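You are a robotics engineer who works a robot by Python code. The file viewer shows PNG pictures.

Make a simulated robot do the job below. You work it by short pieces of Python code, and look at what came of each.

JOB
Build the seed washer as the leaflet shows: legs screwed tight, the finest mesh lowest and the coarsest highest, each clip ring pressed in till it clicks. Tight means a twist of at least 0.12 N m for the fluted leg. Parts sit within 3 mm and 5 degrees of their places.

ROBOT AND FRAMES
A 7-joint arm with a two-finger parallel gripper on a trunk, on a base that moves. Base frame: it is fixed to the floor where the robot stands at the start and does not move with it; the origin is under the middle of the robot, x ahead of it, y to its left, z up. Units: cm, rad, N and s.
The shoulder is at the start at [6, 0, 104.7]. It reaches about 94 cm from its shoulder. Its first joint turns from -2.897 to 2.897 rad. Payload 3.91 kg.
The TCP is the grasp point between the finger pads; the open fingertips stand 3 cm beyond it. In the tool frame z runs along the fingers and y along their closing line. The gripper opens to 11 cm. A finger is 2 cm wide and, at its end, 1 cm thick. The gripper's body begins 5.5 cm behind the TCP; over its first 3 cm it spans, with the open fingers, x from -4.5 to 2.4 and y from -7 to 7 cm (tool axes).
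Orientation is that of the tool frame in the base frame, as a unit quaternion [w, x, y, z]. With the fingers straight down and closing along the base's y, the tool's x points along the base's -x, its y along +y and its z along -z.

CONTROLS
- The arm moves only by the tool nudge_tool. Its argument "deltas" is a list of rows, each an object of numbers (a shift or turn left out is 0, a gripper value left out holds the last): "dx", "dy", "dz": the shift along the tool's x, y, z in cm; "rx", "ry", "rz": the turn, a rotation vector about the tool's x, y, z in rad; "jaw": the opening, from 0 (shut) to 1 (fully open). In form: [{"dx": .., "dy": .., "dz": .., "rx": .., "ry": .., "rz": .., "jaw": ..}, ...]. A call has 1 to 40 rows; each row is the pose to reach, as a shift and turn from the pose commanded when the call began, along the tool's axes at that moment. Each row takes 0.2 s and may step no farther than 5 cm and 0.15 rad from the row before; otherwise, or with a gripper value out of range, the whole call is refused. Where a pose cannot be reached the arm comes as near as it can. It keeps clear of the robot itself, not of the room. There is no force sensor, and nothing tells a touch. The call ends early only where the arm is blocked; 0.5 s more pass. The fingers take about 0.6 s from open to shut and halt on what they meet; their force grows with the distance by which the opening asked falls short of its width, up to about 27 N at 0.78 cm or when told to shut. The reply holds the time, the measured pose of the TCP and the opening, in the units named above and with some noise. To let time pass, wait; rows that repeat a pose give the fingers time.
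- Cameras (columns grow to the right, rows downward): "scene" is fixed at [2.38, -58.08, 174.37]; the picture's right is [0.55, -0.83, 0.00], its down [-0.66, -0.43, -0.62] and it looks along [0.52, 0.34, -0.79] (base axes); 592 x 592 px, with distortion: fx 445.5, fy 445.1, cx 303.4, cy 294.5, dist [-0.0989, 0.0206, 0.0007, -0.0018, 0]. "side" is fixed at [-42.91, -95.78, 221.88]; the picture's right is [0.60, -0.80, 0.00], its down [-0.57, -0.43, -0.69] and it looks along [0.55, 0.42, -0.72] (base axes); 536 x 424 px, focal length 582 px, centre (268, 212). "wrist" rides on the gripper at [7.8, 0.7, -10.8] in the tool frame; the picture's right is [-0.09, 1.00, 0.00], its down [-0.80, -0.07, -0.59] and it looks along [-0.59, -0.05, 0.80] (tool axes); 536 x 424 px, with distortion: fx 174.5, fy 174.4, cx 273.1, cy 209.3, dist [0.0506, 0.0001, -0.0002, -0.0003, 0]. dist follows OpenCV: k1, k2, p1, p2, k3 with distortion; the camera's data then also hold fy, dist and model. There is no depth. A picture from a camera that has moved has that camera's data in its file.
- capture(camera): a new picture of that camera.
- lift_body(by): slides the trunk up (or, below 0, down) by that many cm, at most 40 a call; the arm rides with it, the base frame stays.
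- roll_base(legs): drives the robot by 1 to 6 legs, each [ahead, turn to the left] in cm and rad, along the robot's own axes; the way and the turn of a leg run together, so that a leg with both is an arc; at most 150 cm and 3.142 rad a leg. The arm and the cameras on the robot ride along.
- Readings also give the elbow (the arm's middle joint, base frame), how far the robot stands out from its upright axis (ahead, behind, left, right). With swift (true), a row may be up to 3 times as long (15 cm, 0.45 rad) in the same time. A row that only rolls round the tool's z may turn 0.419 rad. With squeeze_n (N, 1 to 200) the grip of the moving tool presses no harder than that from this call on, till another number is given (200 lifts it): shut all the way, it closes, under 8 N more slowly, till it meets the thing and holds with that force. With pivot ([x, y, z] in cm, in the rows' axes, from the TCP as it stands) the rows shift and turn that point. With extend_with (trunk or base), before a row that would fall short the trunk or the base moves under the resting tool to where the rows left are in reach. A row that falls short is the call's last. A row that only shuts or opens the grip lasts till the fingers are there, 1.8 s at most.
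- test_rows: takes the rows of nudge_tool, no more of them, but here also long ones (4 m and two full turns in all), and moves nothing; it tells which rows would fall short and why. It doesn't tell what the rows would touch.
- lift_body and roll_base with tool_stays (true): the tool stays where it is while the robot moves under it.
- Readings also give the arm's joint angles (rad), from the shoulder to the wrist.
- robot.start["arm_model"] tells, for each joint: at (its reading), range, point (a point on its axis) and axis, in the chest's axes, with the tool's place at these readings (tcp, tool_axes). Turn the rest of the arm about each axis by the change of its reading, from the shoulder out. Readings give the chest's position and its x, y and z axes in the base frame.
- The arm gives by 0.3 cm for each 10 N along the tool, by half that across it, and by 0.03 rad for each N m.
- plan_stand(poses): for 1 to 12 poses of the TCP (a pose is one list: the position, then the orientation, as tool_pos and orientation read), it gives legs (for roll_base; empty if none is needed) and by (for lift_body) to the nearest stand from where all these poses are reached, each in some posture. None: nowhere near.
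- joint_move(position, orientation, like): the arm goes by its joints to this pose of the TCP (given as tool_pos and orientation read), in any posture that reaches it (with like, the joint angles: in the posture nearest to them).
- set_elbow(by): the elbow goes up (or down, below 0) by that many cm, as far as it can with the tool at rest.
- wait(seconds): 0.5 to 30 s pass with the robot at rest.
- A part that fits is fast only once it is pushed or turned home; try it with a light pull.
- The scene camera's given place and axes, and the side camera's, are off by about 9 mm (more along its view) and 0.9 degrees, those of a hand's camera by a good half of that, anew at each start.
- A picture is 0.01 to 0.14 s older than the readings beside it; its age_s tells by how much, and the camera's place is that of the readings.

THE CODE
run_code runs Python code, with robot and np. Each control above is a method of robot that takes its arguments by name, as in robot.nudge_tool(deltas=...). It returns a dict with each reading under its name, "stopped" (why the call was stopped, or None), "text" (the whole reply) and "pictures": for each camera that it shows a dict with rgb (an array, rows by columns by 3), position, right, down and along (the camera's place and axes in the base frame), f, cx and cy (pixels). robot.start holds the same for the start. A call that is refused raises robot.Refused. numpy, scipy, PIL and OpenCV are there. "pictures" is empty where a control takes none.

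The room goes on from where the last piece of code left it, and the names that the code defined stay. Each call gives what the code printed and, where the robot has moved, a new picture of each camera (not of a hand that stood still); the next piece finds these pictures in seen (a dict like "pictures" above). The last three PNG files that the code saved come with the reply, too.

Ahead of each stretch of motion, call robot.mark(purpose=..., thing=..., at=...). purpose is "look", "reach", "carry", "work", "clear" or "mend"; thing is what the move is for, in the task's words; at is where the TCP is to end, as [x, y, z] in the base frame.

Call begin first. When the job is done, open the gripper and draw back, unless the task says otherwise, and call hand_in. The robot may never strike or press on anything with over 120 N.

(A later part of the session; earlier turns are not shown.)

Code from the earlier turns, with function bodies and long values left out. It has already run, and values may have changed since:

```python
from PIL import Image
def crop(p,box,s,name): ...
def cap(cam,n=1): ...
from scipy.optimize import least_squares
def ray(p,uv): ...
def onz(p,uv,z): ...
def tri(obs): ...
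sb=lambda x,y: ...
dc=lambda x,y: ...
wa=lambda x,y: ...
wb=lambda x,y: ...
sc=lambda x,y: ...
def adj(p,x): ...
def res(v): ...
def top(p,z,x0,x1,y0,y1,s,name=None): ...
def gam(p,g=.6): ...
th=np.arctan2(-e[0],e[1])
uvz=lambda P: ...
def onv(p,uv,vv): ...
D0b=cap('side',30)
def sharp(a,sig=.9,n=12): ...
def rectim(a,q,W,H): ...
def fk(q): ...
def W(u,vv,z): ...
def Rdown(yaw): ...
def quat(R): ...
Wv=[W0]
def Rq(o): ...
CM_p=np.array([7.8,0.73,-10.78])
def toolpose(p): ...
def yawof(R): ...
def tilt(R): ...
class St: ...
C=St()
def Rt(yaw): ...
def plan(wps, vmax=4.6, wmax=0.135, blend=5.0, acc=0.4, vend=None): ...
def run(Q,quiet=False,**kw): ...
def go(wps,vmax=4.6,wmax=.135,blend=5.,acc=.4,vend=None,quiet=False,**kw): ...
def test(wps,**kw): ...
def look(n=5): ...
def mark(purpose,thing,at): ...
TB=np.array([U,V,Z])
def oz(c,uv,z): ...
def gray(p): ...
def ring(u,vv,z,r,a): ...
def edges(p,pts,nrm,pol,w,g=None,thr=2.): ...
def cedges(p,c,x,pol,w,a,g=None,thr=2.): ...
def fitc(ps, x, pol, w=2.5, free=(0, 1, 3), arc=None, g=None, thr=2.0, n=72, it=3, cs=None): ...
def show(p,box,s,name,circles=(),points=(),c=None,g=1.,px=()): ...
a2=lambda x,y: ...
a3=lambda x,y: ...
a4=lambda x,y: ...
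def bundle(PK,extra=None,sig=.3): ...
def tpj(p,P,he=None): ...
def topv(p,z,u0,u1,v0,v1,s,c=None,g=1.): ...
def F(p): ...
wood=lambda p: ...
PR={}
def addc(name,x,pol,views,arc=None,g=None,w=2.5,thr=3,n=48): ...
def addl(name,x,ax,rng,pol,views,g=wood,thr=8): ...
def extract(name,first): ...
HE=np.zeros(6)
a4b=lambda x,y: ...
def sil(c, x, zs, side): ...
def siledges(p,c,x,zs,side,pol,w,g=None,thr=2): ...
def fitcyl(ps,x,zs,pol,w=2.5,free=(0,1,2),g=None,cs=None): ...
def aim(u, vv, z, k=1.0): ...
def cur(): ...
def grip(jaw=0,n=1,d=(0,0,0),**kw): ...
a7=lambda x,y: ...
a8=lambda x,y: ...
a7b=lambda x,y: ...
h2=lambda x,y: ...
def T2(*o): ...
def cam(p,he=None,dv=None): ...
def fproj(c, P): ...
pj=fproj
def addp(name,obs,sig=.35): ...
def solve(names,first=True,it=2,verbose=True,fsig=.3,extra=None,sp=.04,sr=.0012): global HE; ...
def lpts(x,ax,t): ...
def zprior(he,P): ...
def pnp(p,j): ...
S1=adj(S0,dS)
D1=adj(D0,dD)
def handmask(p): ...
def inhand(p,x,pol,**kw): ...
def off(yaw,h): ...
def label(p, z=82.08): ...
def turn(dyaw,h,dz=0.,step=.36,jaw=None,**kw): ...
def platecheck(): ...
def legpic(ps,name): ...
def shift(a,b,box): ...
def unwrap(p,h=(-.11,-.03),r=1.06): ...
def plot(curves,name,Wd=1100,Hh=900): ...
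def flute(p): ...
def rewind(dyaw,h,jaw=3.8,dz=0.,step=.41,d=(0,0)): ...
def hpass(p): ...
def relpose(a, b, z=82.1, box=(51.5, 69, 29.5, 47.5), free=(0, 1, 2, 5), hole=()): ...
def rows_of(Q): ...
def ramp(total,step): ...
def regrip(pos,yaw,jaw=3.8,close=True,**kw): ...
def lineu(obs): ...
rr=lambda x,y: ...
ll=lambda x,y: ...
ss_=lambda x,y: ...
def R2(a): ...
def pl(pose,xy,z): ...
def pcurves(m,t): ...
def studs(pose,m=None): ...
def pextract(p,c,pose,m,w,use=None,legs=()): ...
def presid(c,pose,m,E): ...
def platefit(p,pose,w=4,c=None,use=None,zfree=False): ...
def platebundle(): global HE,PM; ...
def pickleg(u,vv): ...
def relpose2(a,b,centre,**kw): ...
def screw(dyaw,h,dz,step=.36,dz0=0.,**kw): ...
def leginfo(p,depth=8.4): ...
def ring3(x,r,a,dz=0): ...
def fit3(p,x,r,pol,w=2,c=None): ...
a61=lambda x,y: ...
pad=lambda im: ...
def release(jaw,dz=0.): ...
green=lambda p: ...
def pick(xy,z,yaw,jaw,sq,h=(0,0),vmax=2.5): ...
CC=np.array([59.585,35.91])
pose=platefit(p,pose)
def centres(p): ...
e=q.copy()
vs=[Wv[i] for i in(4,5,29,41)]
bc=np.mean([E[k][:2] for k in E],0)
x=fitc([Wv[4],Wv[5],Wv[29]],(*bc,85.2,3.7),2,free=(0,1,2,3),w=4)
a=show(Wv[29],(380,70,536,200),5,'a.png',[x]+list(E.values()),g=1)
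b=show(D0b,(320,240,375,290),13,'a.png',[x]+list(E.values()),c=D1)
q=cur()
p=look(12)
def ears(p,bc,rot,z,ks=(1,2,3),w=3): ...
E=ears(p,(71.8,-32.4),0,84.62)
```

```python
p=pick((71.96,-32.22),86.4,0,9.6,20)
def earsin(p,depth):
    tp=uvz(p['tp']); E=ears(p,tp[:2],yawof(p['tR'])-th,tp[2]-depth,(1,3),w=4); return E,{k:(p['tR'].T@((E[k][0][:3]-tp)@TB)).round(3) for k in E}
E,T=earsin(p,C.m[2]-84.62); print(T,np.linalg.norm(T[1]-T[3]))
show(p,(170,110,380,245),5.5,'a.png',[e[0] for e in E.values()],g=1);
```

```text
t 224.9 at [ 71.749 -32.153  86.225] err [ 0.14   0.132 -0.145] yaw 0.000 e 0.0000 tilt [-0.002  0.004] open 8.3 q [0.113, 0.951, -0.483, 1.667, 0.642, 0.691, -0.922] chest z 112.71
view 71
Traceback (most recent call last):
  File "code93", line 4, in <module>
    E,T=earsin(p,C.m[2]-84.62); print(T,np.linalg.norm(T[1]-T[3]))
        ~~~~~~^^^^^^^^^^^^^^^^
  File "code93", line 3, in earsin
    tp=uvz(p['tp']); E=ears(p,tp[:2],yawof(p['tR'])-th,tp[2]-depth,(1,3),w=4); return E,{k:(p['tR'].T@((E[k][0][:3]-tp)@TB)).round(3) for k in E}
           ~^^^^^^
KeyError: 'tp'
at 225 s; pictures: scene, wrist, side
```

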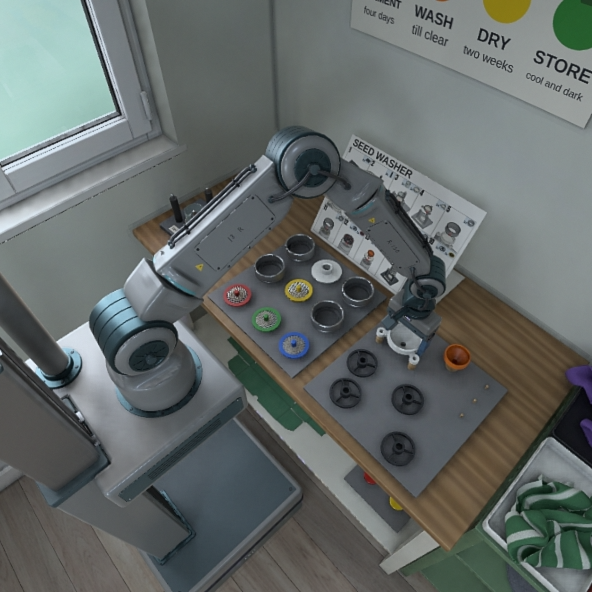

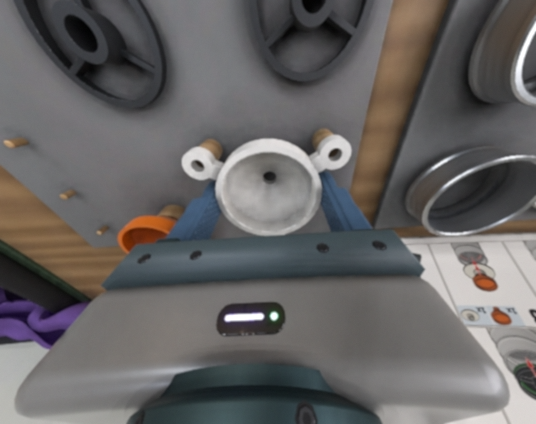

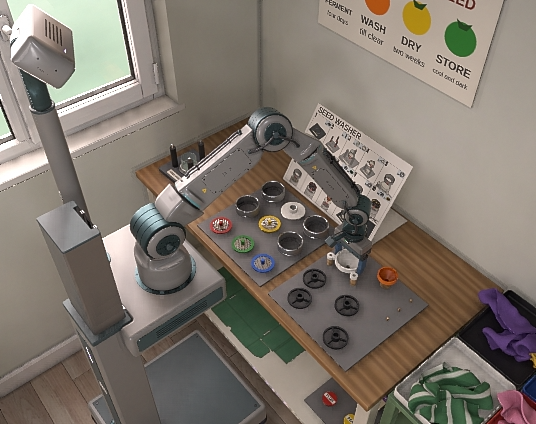

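```python
def look(n=5):
    p=cap('wrist',n); p['jaw']=C.r['opening']; cam(p); Wv.append(p); print('view',len(Wv)-1); return p
cam(p)
E,T=earsin(p,C.m[2]-84.62); print(T,np.linalg.norm(T[1]-T[3]))
for i in(62,63,64,67,68,69):
    q=Wv[i]; ps=platefit(q,pose); S_=studs(ps); o=[]
    for z in(90.2,90.5):
        Tp=np.array([fitc(q,(*S_[k][:2],z,1.05),0,free=(0,1),arc=(20,100),w=4)[:2] for k in(1,3)]); o.append(((Tp-[S_[1][:2],S_[3][:2]]).ravel().round(2),np.linalg.norm(Tp[0]-Tp[1]).round(2)))
    print(i,o)
mark('carry','hopper with three ears',(*CC,92.8)); q=cur()
t=np.r_[CC+[0,.1],0]-off(.064,(-.15,0))
go([(q[0],q[1],94),(64,5,100,.04),(t[0],t[1],100,.064),(t[0],t[1],97.8)],blend=[4,10,1.5]); p=look(12)
pose=platefit(p,pose); print(pose,platefit.q); E,T=earsin(p,1.6); print(T)
S_=studs(pose)
show(p,(170,60,380,245),5.5,'a.png',[(*S_[k][:2],z,r) for k in(1,3) for z,r in((90.35,1.05),(91.6,.4))],g=.8);
```

```text
{1: array([ 2.881, -4.968,  1.588]), 3: array([2.85 , 4.979, 1.631])} 9.947141247614814
62 [(array([ 0.02, -0.02,  0.03,  0.08]), np.float64(10.1)), (array([-0.23,  0.29, -0.21, -0.15]), np.float64(9.57))]
63 [(array([ 0.03, -0.07,  0.06,  0.08]), np.float64(10.17)), (array([-0.25,  0.28, -0.21, -0.17]), np.float64(9.56))]
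64 [(array([ 0.02, -0.08,  0.07,  0.09]), np.float64(10.18)), (array([-0.25,  0.28, -0.2 , -0.17]), np.float64(9.55))]
67 [(array([ 0.03, -0.05,  0.02,  0.07]), np.float64(10.13)), (array([-0.14,  0.14, -0.15, -0.08]), np.float64(9.79))]
68 [(array([ 0.03, -0.06,  0.04,  0.05]), np.float64(10.12)), (array([-0.18,  0.21, -0.16, -0.09]), np.float64(9.71))]
69 [(array([ 0.07, -0.13,  0.08,  0.06]), np.float64(10.21)), (array([-0.15,  0.12, -0.11, -0.07]), np.float64(9.83))]
t 229.2 at [59.598 36.033 98.161] err [0.163 0.033 0.361] yaw 0.064 e -0.0014 tilt [ 0.005 -0.001] open 8.3 q [-1.251, 0.833, -0.59, 1.506, 0.524, 0.96, 0.457] chest z 112.72
view 72
[59.802 35.912  0.064] (110, 0.11, 0.0)
{1: array([ 2.881, -4.962,  1.593]), 3: array([2.871, 4.963, 1.578])}
at 229 s; pictures: scene, wrist, side, a.png
```

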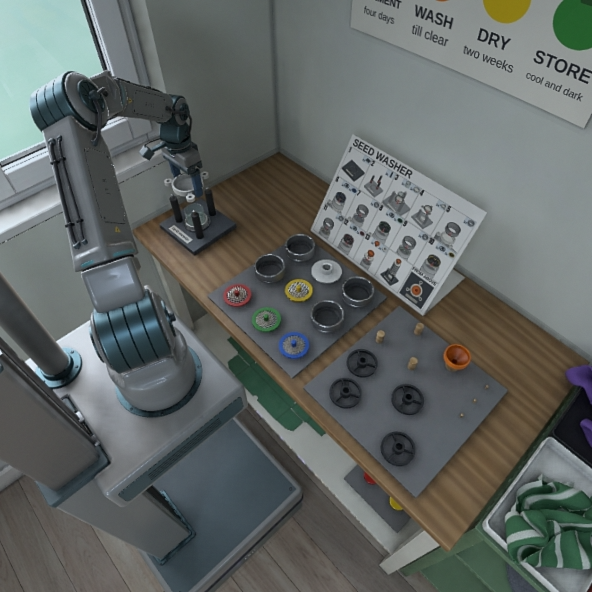

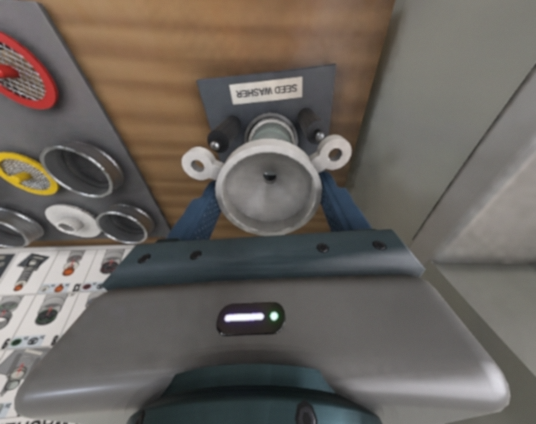

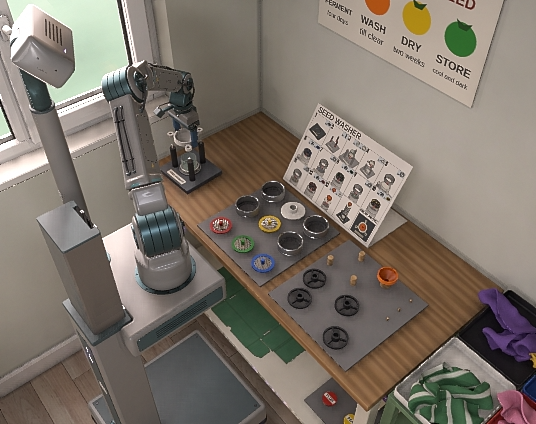

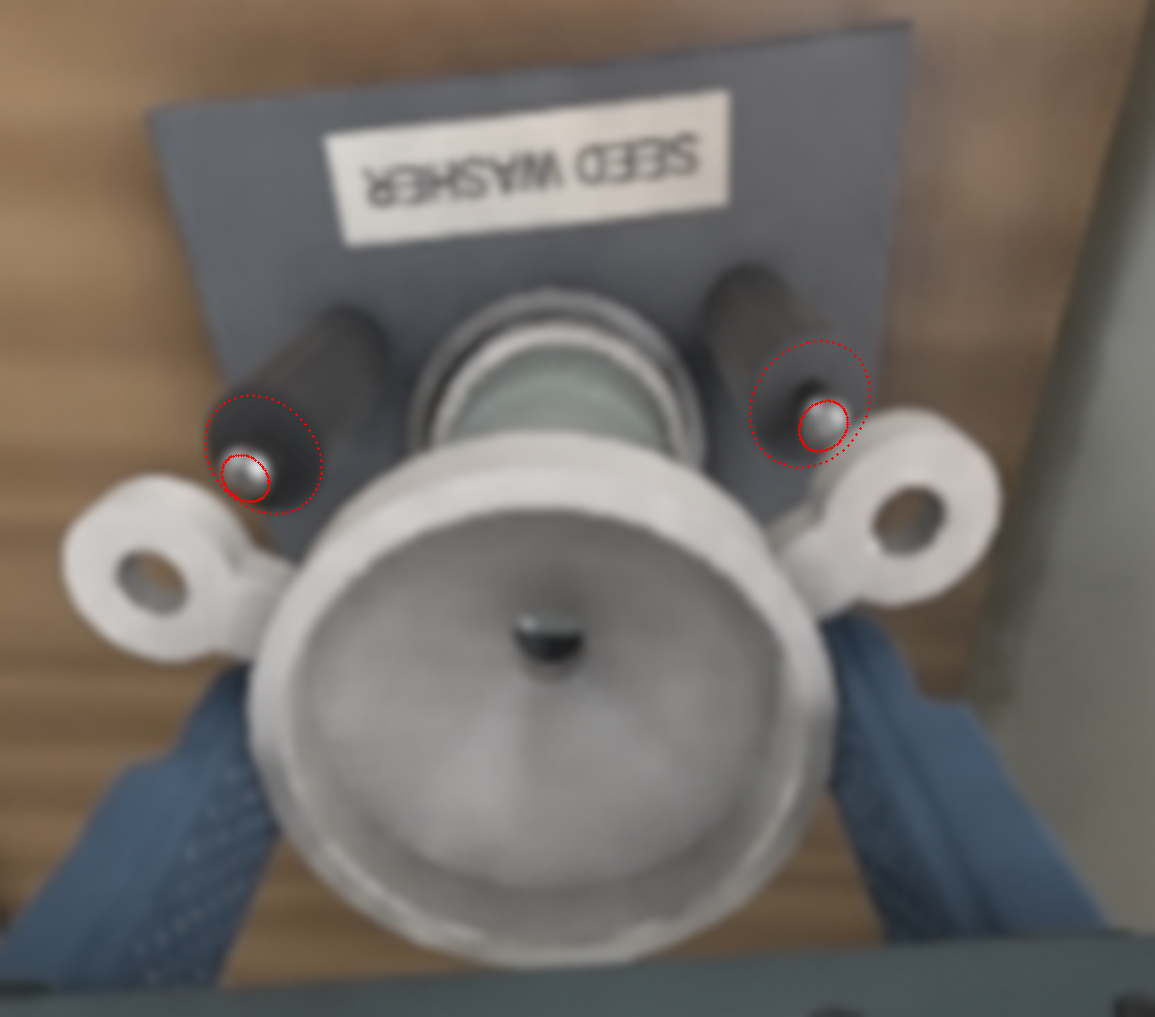

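```python
def intool(p,X): return p['tR'].T@((np.asarray(X)[:3]-uvz(p['tp']))@TB)
def pair(p,A,B,L=10.04):
    o=CM_p+HE[:3]; a,b=intool(p,A)-o,intool(p,B)-o; a/=a[2]; b/=b[2]; k=L/np.linalg.norm(a-b); a=o+a*k; b=o+b*k
    d=(b-a)[:2]/L; n=np.array([-d[1],d[0]]); n*=np.sign(-n[0]); return np.r_[(a+b)[:2]/2+n*L/np.sqrt(12),a[2]],np.arctan2(-d[0],d[1])
ce,re=pair(p,E[1][0],E[3][0]); print('ears',ce,re)
tops=[fitc(p,(*S_[k][:2],90.3,1.05),0,free=(0,1),arc=(60,180),w=2) for k in(1,3)]; print(tops,pair(p,*tops))
pins=[fitc(p,(*S_[k][:2],91.45,.4),-1,free=(0,1),w=2,n=32) for k in(1,3)]; print(pins,pair(p,*pins))
feet=[fitc(p,(*S_[k],1.06),1,free=(0,1),arc=(100,180)) for k in(1,3)]; print(pair(p,*feet),'model',pair(p,S_[1],S_[3]))
```

```text
ears [-0.078 -0.014  1.729] 0.001518452364222257
[array([57.104, 30.793, 90.3  ,  1.05 ]), array([56.51 , 40.707, 90.3  ,  1.05 ])] (array([-0.108, -0.118,  8.051]), np.float64(0.0031425312589424075))
[array([57.18 , 30.716, 91.45 ,  0.4  ]), array([56.58 , 40.741, 91.45 ,  0.4  ])] (array([-0.131, -0.131,  6.693]), np.float64(0.0031188121616743825))
(array([-0.12 , -0.14 , 16.596]), np.float64(0.0006252244201341403)) model (array([-0.135, -0.113, 16.426]), np.float64(-0.0009677956476195244))
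at 229 s; pictures: none, as the robot has not moved
```

```python
ref=p; want=off(C.yaw,(-.04,-.11))+[0,0,-3.6]; t=cur()[:3]+want
go([(t[0],t[1],t[2]+2.2),tuple(t)],vmax=2,blend=.8); p=look(12)
S_=studs(platefit(p,pose))
feet=[fitc(p,(*S_[k],1.06),1,free=(0,1),arc=(100,180)) for k in(1,3)]; print('feet',pair(p,*feet),'model',pair(p,S_[1],S_[3]))
rel=relpose2(ref,p,pose); print(rel,'left',want-rel[0])
show(p,(170,60,380,245),5.5,'a.png',[(*S_[k][:2],z,r) for k in(1,3) for z,r in((90.26,1.05),(91.5,.4))],g=.8);
```

```text
t 230.4 at [59.653 36.048 94.381] err [0.17  0.155 0.181] yaw 0.064 e -0.0022 tilt [ 0.003 -0.   ] open 8.3 q [-1.229, 0.885, -0.553, 1.518, 0.548, 0.894, 0.44] chest z 112.72
view 73
feet (array([-0.037, -0.008, 12.743]), np.float64(0.00022132589554048798)) model (array([-0.066,  0.005, 12.641]), np.float64(-0.001754971964730351))
(array([ 0.108, -0.127, -3.642]), array([0.   , 0.   , 0.001]), 0.0193) left [-0.061  0.02   0.042]
at 230 s; pictures: scene, wrist, side, a.png
```

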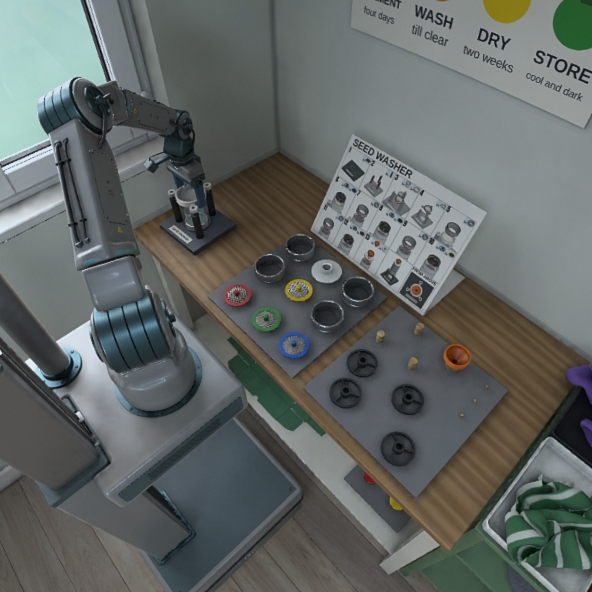

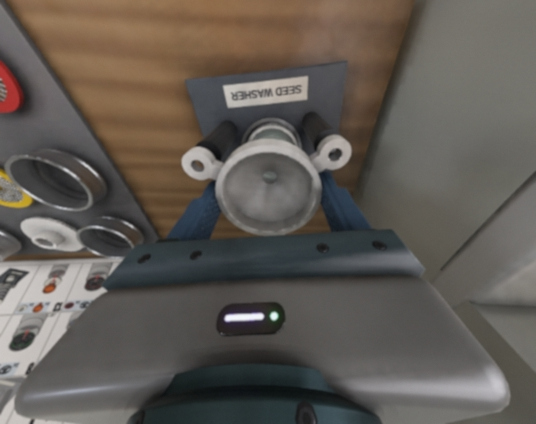

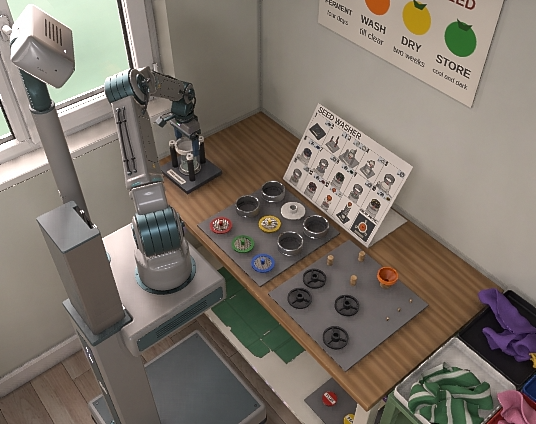

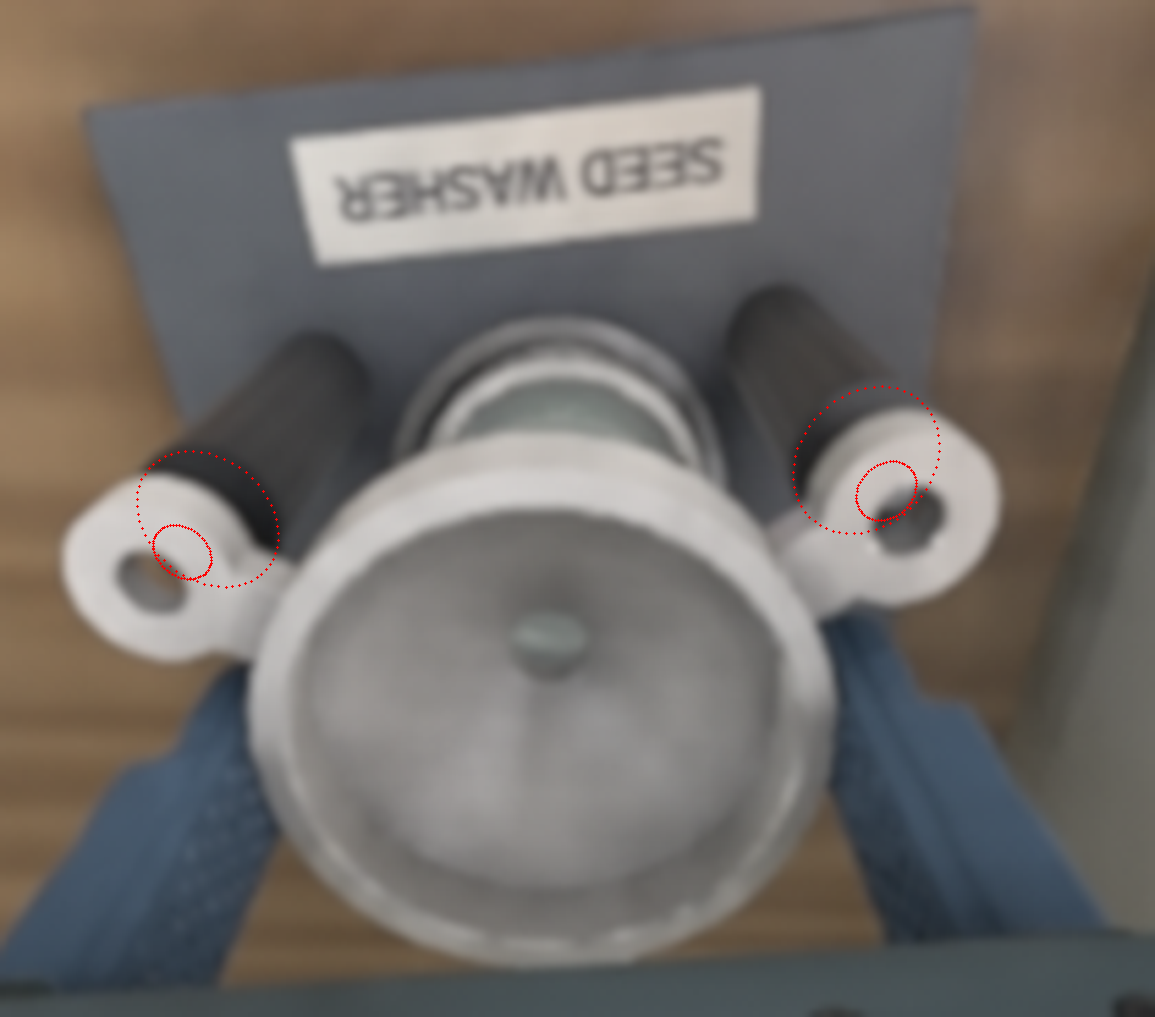

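```python
ref=p; q=cur(); Q=[np.r_[q[0]-.02,q[1],q[2]-dz,q[3],0] for dz in(.3,.7,1.1,1.5,1.85)]; run(Q); p=look(12)
S_=studs(platefit(p,pose))
feet=[fitc(p,(*S_[k],1.06),1,free=(0,1),arc=(100,180)) for k in(1,3)]; print('feet',pair(p,*feet),'model',pair(p,S_[1],S_[3]),C.r['tool_pos'][2])
show(p,(170,60,380,245),5.5,'a.png',g=.8);
```

```text
t 231.5 at [59.816 35.918 92.924] err [0.354 0.025 0.574] yaw 0.064 e -0.0004 tilt [0.003 0.004] open 8.3 q [-1.218, 0.908, -0.536, 1.522, 0.559, 0.864, 0.429] chest z 112.69
view 74
feet (array([-0.032, -0.006, 11.246]), np.float64(-0.00035662376807234447)) model (array([-0.059,  0.001, 11.173]), np.float64(-0.002195849473878074)) 92.8
at 232 s; pictures: scene, wrist, side, a.png
```

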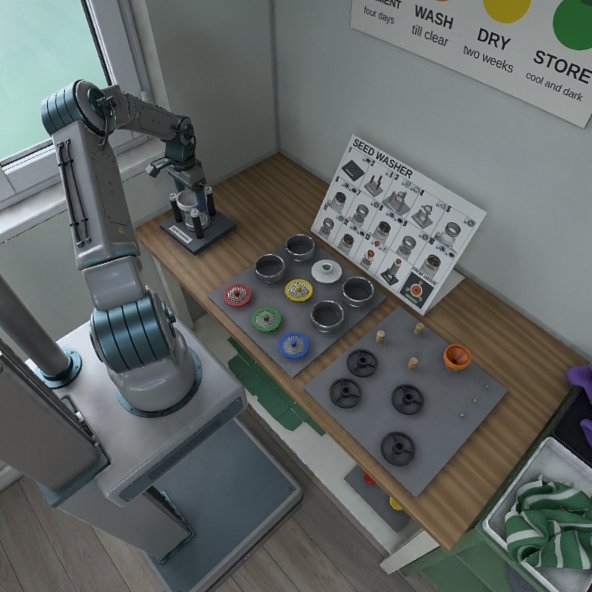

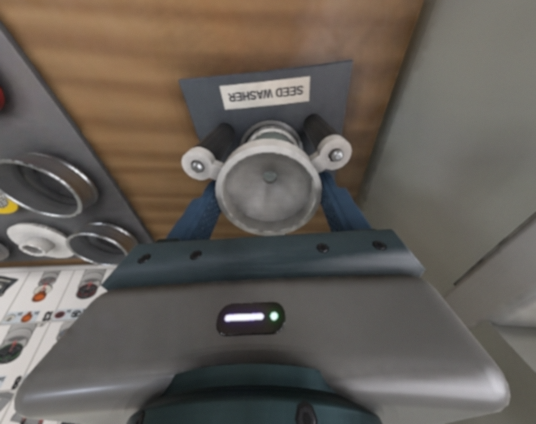

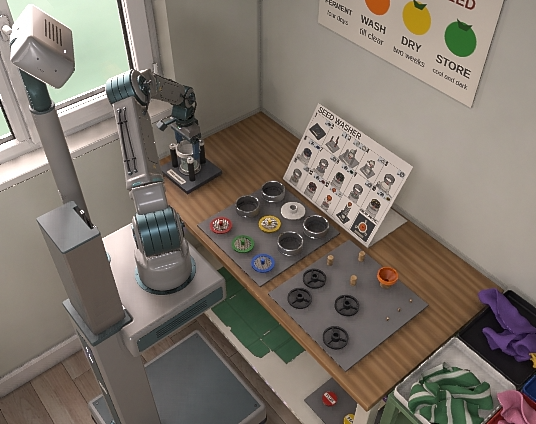

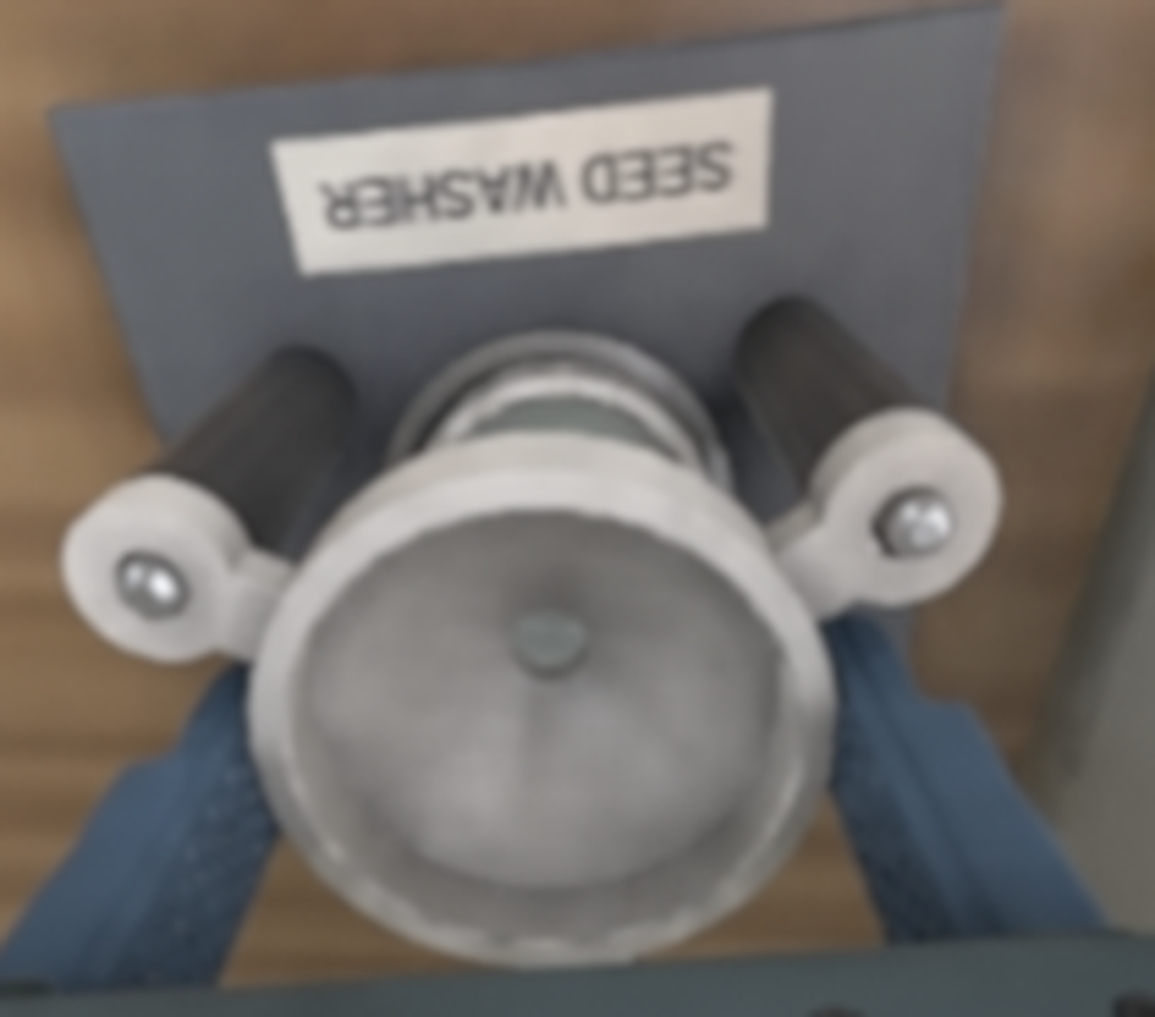

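```python
for i in(72,73,74):
    q=Wv[i]; tp=uvz(q['tp']); E,T=earsin(q,1.73); out=[]
    for k in(1,3):
        x=E[k][0]; top_=fitc(q,(*x[:3],1.1),-1,free=(3,),arc=(0,70),w=2.5); bot=fitc(q,(x[0],x[1],x[2]-.85,top_[3]),-1,free=(2,),arc=(140,180),w=2.5)
        out.append((round(top_[3],2),round(x[2]-bot[2],2),fitc.q))
    print(i,out,pair(q,E[1][0],E[3][0]))
q=Wv[73]; S_=studs(platefit(q,pose)); tops=[fitc(q,(*S_[k][:2],90.3,1.05),0,free=(2,),arc=(130,180),w=2) for k in(1,3)]; print([intool(q,t_) for t_ in tops])
s=cap('scene',10); d=cap('side',10)
Image.fromarray(np.hstack([np.array(crop(gam(s,.7),(165,180,225,240),10,'a.png')),np.array(crop(gam(d,.7),(160,130,220,190),10,'a.png'))])).save('a.png')
```

```text
72 [(np.float64(1.14), np.float64(0.9), (16, 0.08)), (np.float64(1.12), np.float64(0.91), (16, 0.1))] (array([-0.078, -0.014,  1.729]), np.float64(0.0015184221871364374))
73 [(np.float64(1.14), np.float64(0.95), (16, 0.05)), (np.float64(1.12), np.float64(0.96), (16, 0.14))] (array([-0.077, -0.016,  1.728]), np.float64(0.0015258189463521771))
74 [(np.float64(1.12), np.float64(1.02), (16, 0.03)), (np.float64(1.08), np.float64(1.22), (16, 0.11))] (array([-0.074,  0.016,  1.636]), np.float64(0.0006811886760152346))
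[array([ 2.815, -5.005,  4.334]), array([2.833, 5.006, 4.373])]
at 232 s; pictures: a.png
```

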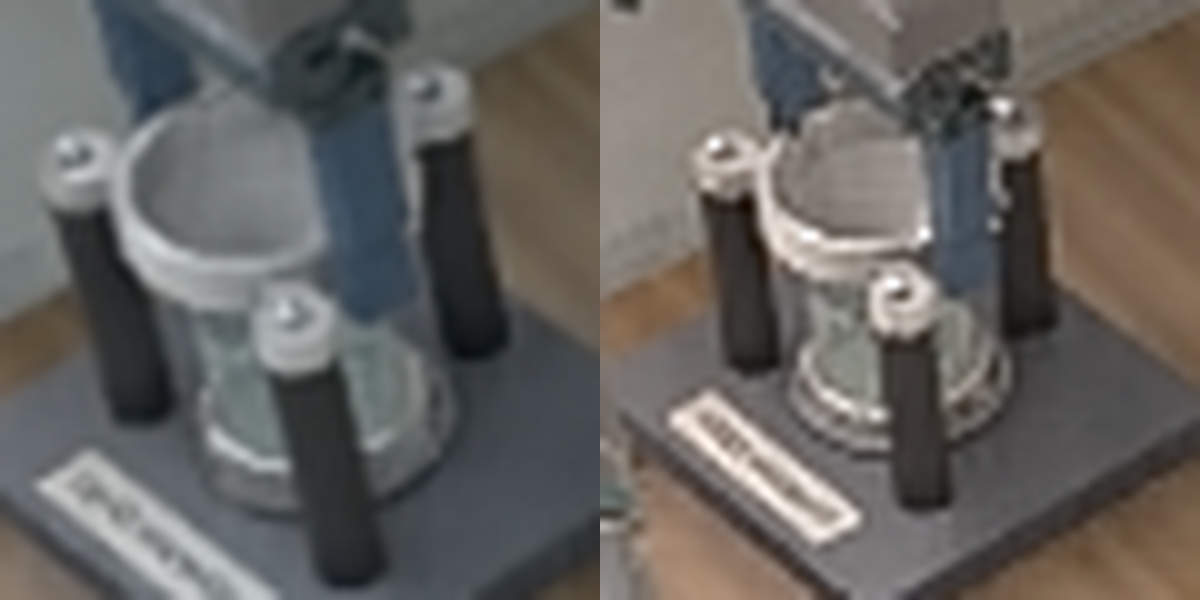

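```python
mark('work','hopper with three ears',(59.6,36.0,92.7))
q=cur(); run([np.r_[q[:2],q[2]-dz,q[3],0] for dz in(.2,.45)],squeeze_n=200); p=look(12)
S_=studs(platefit(p,pose))
feet=[fitc(p,(*S_[k],1.06),1,free=(0,1),arc=(100,180)) for k in(1,3)]; print('feet',pair(p,*feet),'model',pair(p,S_[1],S_[3]),C.r['tool_pos'][2])
E,T=earsin(p,1.73); print(pair(p,E[1][0],E[3][0]))
show(p,(170,100,380,245),5.5,'a.png',g=.8);
```

```text
t 232.1 at [59.803 35.909 92.917] err [0.341 0.016 1.017] yaw 0.064 e -0.0001 tilt [0.004 0.004] open 8.27 q [-1.216, 0.908, -0.536, 1.52, 0.559, 0.864, 0.429] chest z 112.69
view 75
feet (array([-0.023, -0.003, 11.222]), np.float64(-0.00011000035022358116)) model (array([-0.058, -0.   , 11.164]), np.float64(-0.0014256906507563642)) 92.8
(array([-0.07 ,  0.022,  1.621]), np.float64(0.0013403719550692768))
at 232 s; pictures: scene, wrist, side, a.png
```

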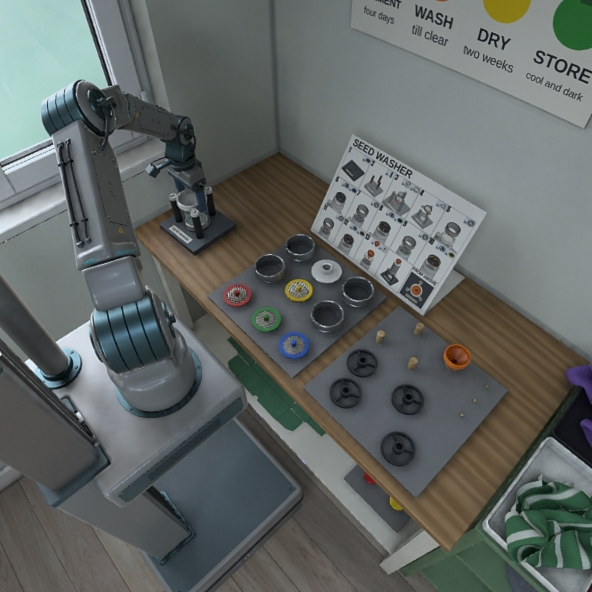

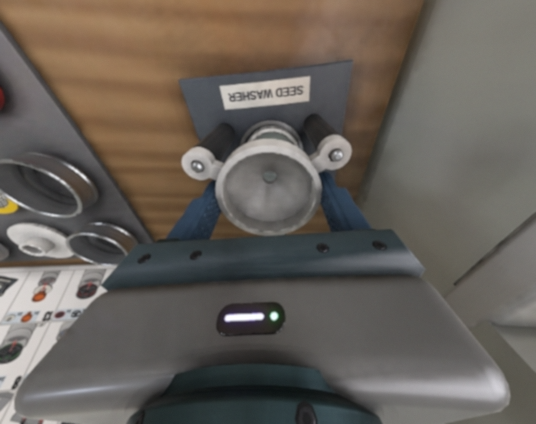

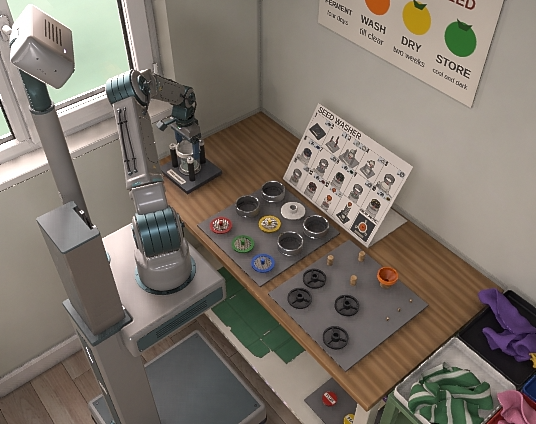

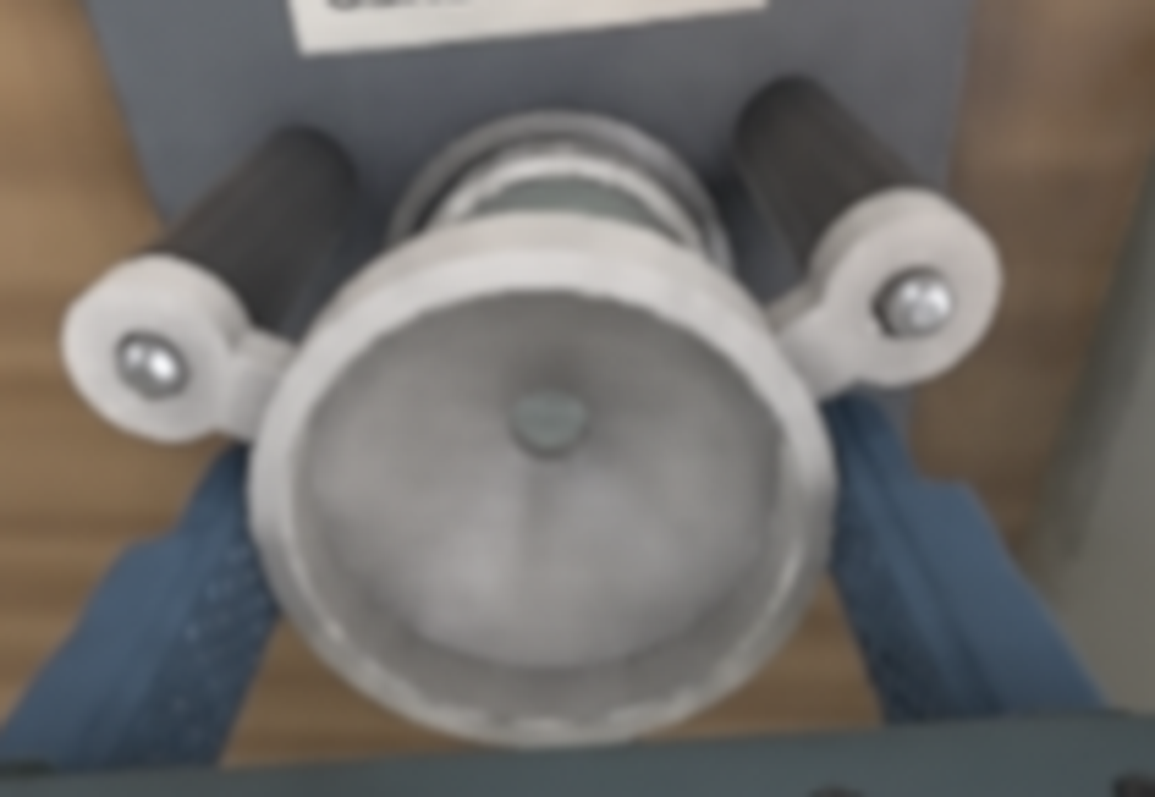

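```python
R0={k:oz(S1,sb(*q),84)[0] for k,q in dict(A=(447,328),B=(552,241),C=(244,160),D=(350,88)).items()}; print(R0)
RG_={}
for k,vs in dict(A=(3,65,66,70),B=(3,70,71),C=(8,28,43,62,67,72),D=(61,72,73)).items():
    vs=[Wv[i] for i in vs]
    for q in vs: q['dv']=np.zeros(6)
    x=fitc(vs,(R0[k][0]+.2,R0[k][1]+.3,84,3.85),2,free=(0,1,2,3),w=4); RG_[k]=x; print(k,x,fitc.q)
def two(p,k,s=6,half=60):
    uv=pj(cam(p),RG_[k][:3]-[0,0,1.5])[0].round().astype(int); uv[0]=min(max(uv[0],half),536-half); uv[1]=max(uv[1],half)
    return show(p,(uv[0]-half,uv[1]-half,uv[0]+half,uv[1]+half),s,'a.png',[RG_[k],(*RG_[k][:2],80.55,3.6)],g=.7)
Image.fromarray(np.vstack([np.hstack([two(Wv[71],'B',4.5,70),two(Wv[70],'A',4.5,70)]),np.hstack([two(Wv[28],'C',4.5,70),two(Wv[66],'A',4.5,70)])])).save('a.png')
```

```text
{'A': array([ 63.383, -14.455,  84.   ]), 'B': array([ 74.589, -14.124,  84.   ]), 'C': array([63.044,  7.186, 84.   ]), 'D': array([74.174,  7.34 , 84.   ])}
A [ 63.749 -14.19   83.695   3.882] (225, 0.47)
B [ 75.111 -13.986  83.385   3.966] (201, 0.29)
C [63.236  8.168 84.323  3.778] (285, 0.49)
D [76.205  5.445 82.449  4.129] (126, 0.21)
at 232 s; pictures: a.png
```

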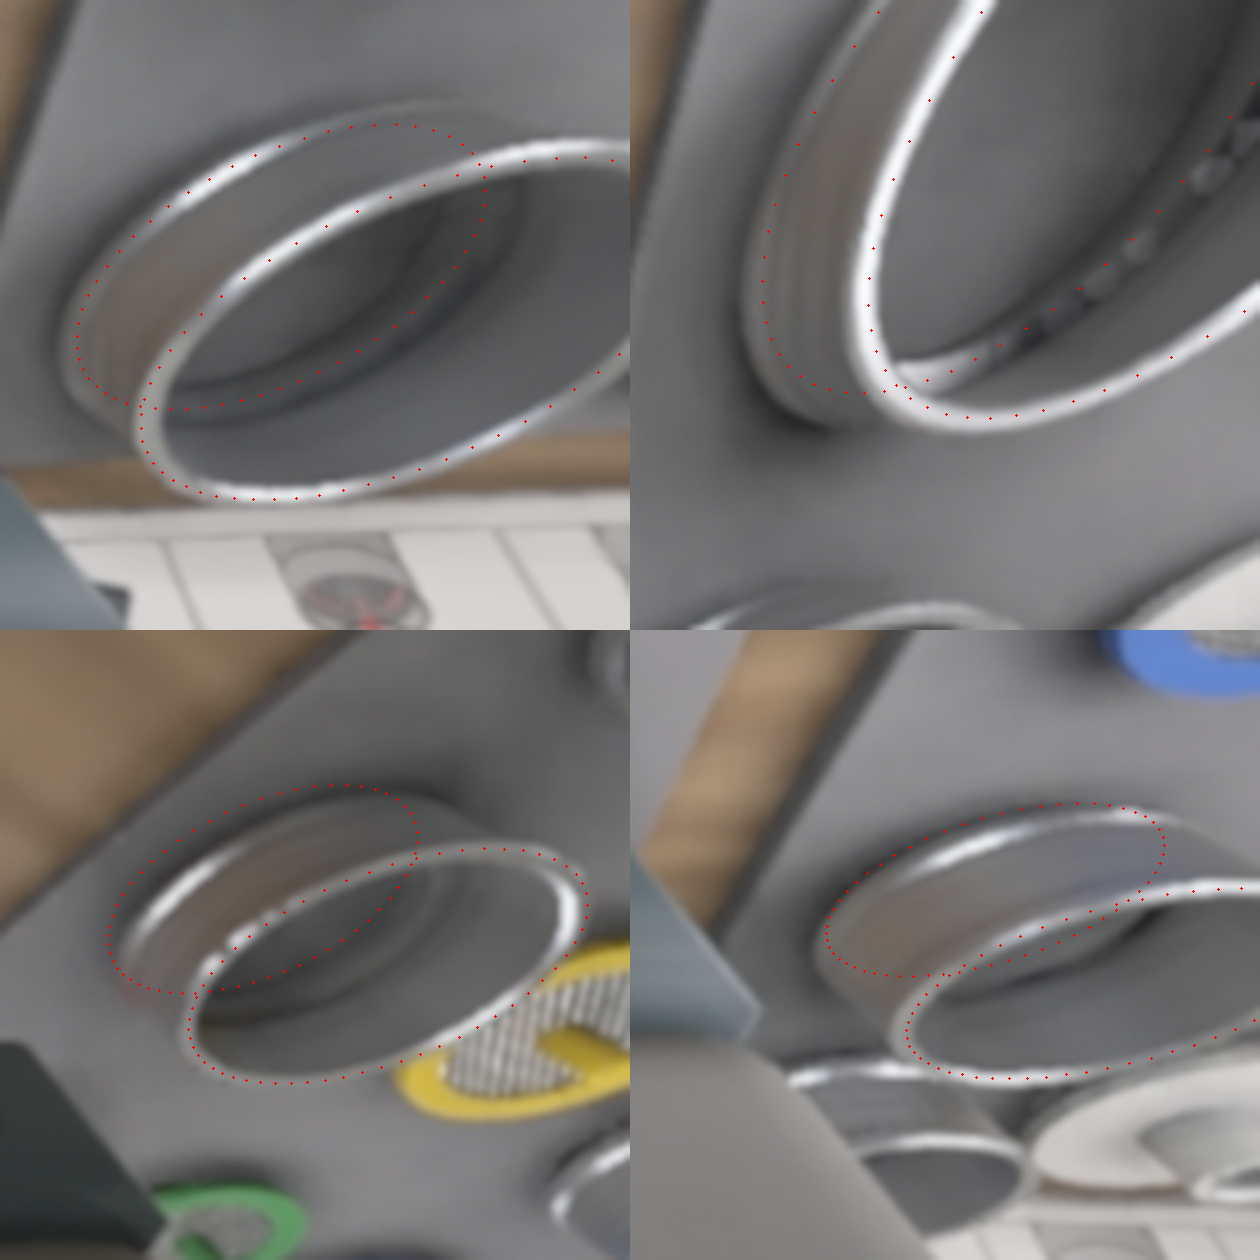

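```python
q=cur(); mark('clear','hopper with three ears',(q[0],q[1],98)); release(9.5,.8); ph=look(8)
S_=studs(platefit(ph,pose)); print(S_, 'rim',[fitc(ph,(59.7,36,z,4.2),-1,arc=(0,80),w=3) for z in(91.6,91.8)],'inner',fitc(ph,(59.7,36,91.75,3.65),1,arc=(95,180),w=3))
mark('reach','first sieve frame',(63.3,7.7,84.9))
go([(q[0],q[1],98.5),(63,12,97,0),(63.2,7.7,90,0)],blend=[3,5]); p=look(12)
for z in(83.7,84,84.3): print(fitc(p,(63.3,7.7,z,3.8),2,w=4),fitc.q)
x=fitc([p,Wv[62],Wv[67],Wv[72]],(63.3,7.7,84,3.8),2,free=(0,1,2,3),w=3); print(x,fitc.q)
show(p,(190,100,350,230),7,'a.png',[x],g=.7);
```

```text
view 76
{1: array([57.115, 30.803, 81.8  ]), 2: array([65.446, 36.355, 81.8  ]), 3: array([56.473, 40.794, 81.8  ])} rim [array([59.864, 35.91 , 91.6  ,  4.294]), array([59.73 , 35.921, 91.8  ,  4.221])] inner [59.706 35.943 91.75   3.72 ]
t 235.4 at [63.362  7.628 90.109] err [ 0.162 -0.072  0.109] yaw 0.000 e -0.0003 tilt [0.    0.005] open 9.48 q [-0.773, 0.71, -0.489, 2.061, 0.67, 0.527, -0.199] chest z 112.67
view 77
[63.478  7.145 83.7    3.786] (72, 0.26)
[63.342  7.172 84.     3.719] (72, 0.26)
[63.206  7.2   84.3    3.652] (72, 0.26)
[63.546  7.151 83.865  3.872] (189, 0.43)
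at 235 s; pictures: scene, wrist, side, a.png
```

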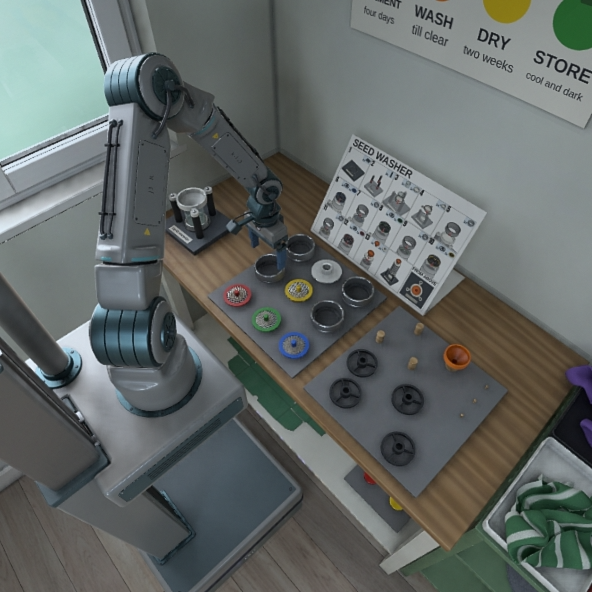

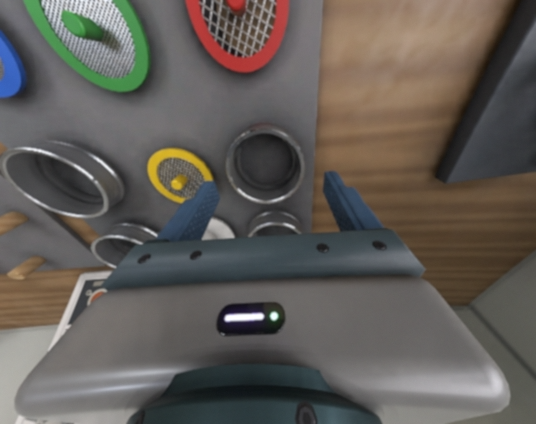

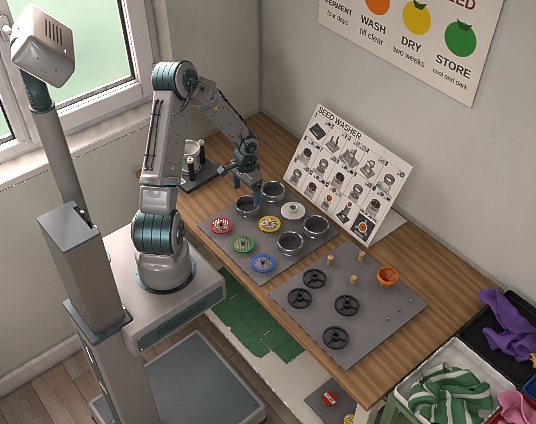

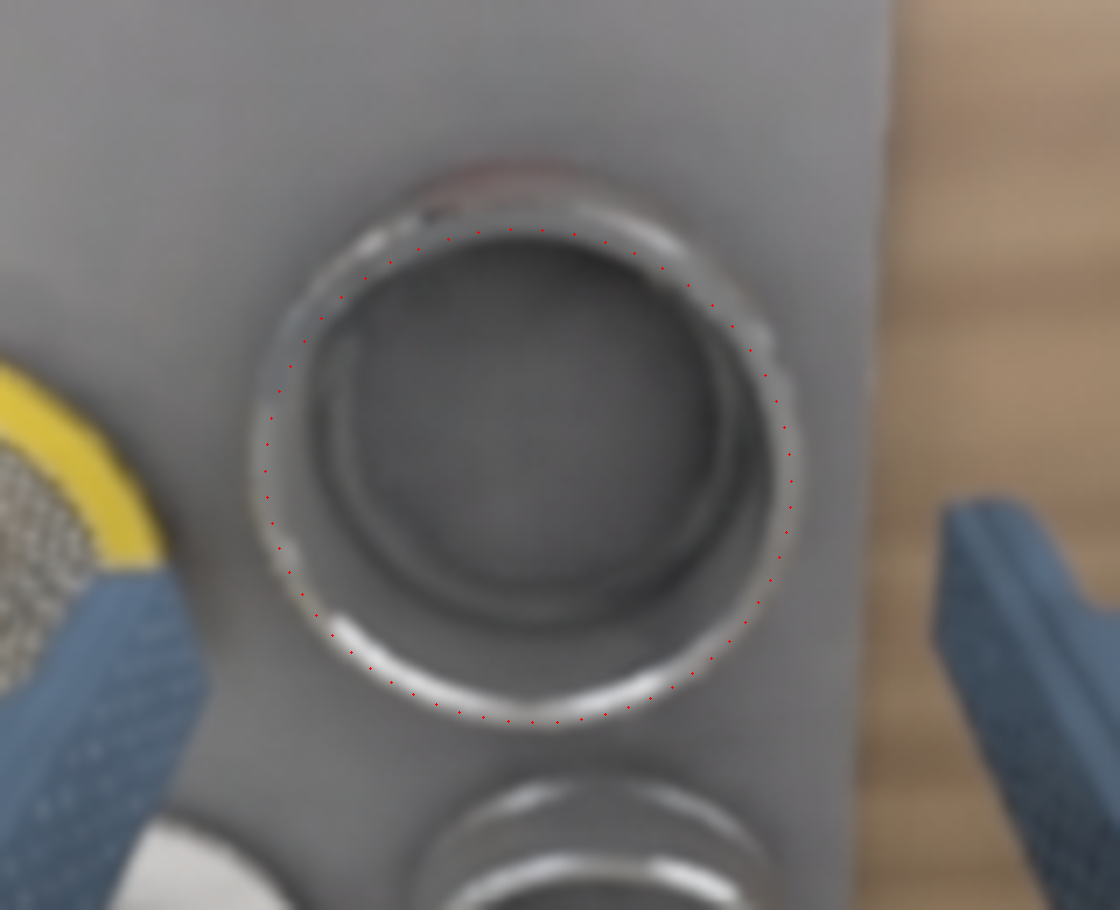

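```python
def fitm(p,x,parts,free=(0,1,2),w=2.5,c=None,it=3,n=72,prior=None):
    # concentric circles: parts = (dz, r, pol, arc[, channel])
    c=c or cam(p); x=np.array(x[:3],float); free=list(free); x0=x.copy()
    for k in range(it):
        a0=np.linspace(0,2*np.pi,n,endpoint=False); d=x[:2]-uvz(c['position'])[:2]; rel=np.degrees(abs((a0-np.arctan2(d[1],d[0])+np.pi)%(2*np.pi)-np.pi))
        E=[(q,*cedges(p,c,(x[0],x[1],x[2]+q[0],q[1]),q[2],w if k==0 else min(w,1.3),a0[(rel>=q[3][0])&(rel<=q[3][1])],q[4](p) if len(q)>4 else None)) for q in parts]
        def f(y,split=False):
            xx=x.copy(); xx[free]=y; r=[np.sum((pj(c,ring(xx[0],xx[1],xx[2]+q[0],q[1],a))-e)*N,1) for q,a,e,N in E if len(a)]
            return r if split else np.concatenate(r+([[(xx[2]-x0[2])*prior]] if prior else []))
        s=least_squares(f,x[free],loss='cauchy',f_scale=.3); x[free]=s.x
    fitm.q=[(len(r),round(float(np.median(r)),2),round(float(np.median(abs(r))),2)) for r in f(s.x,True)]; return x
FR=[(0,3.65,1,(110,180)),(0,4.0,-1,(0,95))]
print(fitm(p,(63.45,7.17,83.85),FR),fitm.q,fitm(p,(63.45,7.17,83.85),FR,free=(0,1)),fitm.q)
x=fitm(p,(63.45,7.17,83.85),FR,free=(0,1))
p=pick(x[:2],84.9,0,9.3,20)
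z=83.85
print('outer',inhand(p,(0,0,C.m[2]-z,4.0),-1,arc=(0,70),w=3),'inner',inhand(p,(0,0,C.m[2]-z,3.65),1,arc=(100,180),w=3),intool(p,fitm(p,(*C.m[:2],z),FR)),fitm.q)
show(p,(190,115,350,245),7,'a.png',[(*C.m[:2],z,4.0),(*C.m[:2],z,3.65)],g=.7);
```

```text
[63.39   7.161 83.879] [(28, 0.06, 0.17), (38, -0.21, 0.33)] [63.398  7.161 83.85 ] [(28, 0.03, 0.15), (38, -0.27, 0.36)]
t 237.8 at [63.41   7.411 84.833] err [0.174 0.178 0.042] yaw 0.000 e -0.0011 tilt [-0.002  0.005] open 8.14 q [-0.682, 0.815, -0.377, 2.046, 0.74, 0.419, -0.269] chest z 112.67
view 78
outer (array([0.212, 0.059, 0.984, 4.177]), (13, 0.22)) inner (array([0.053, 0.018, 0.983, 3.574]), (32, 0.08)) [-0.009  0.019  0.906] [(28, 0.07, 0.21), (15, -0.08, 0.19)]
at 238 s; pictures: scene, wrist, side, a.png
```

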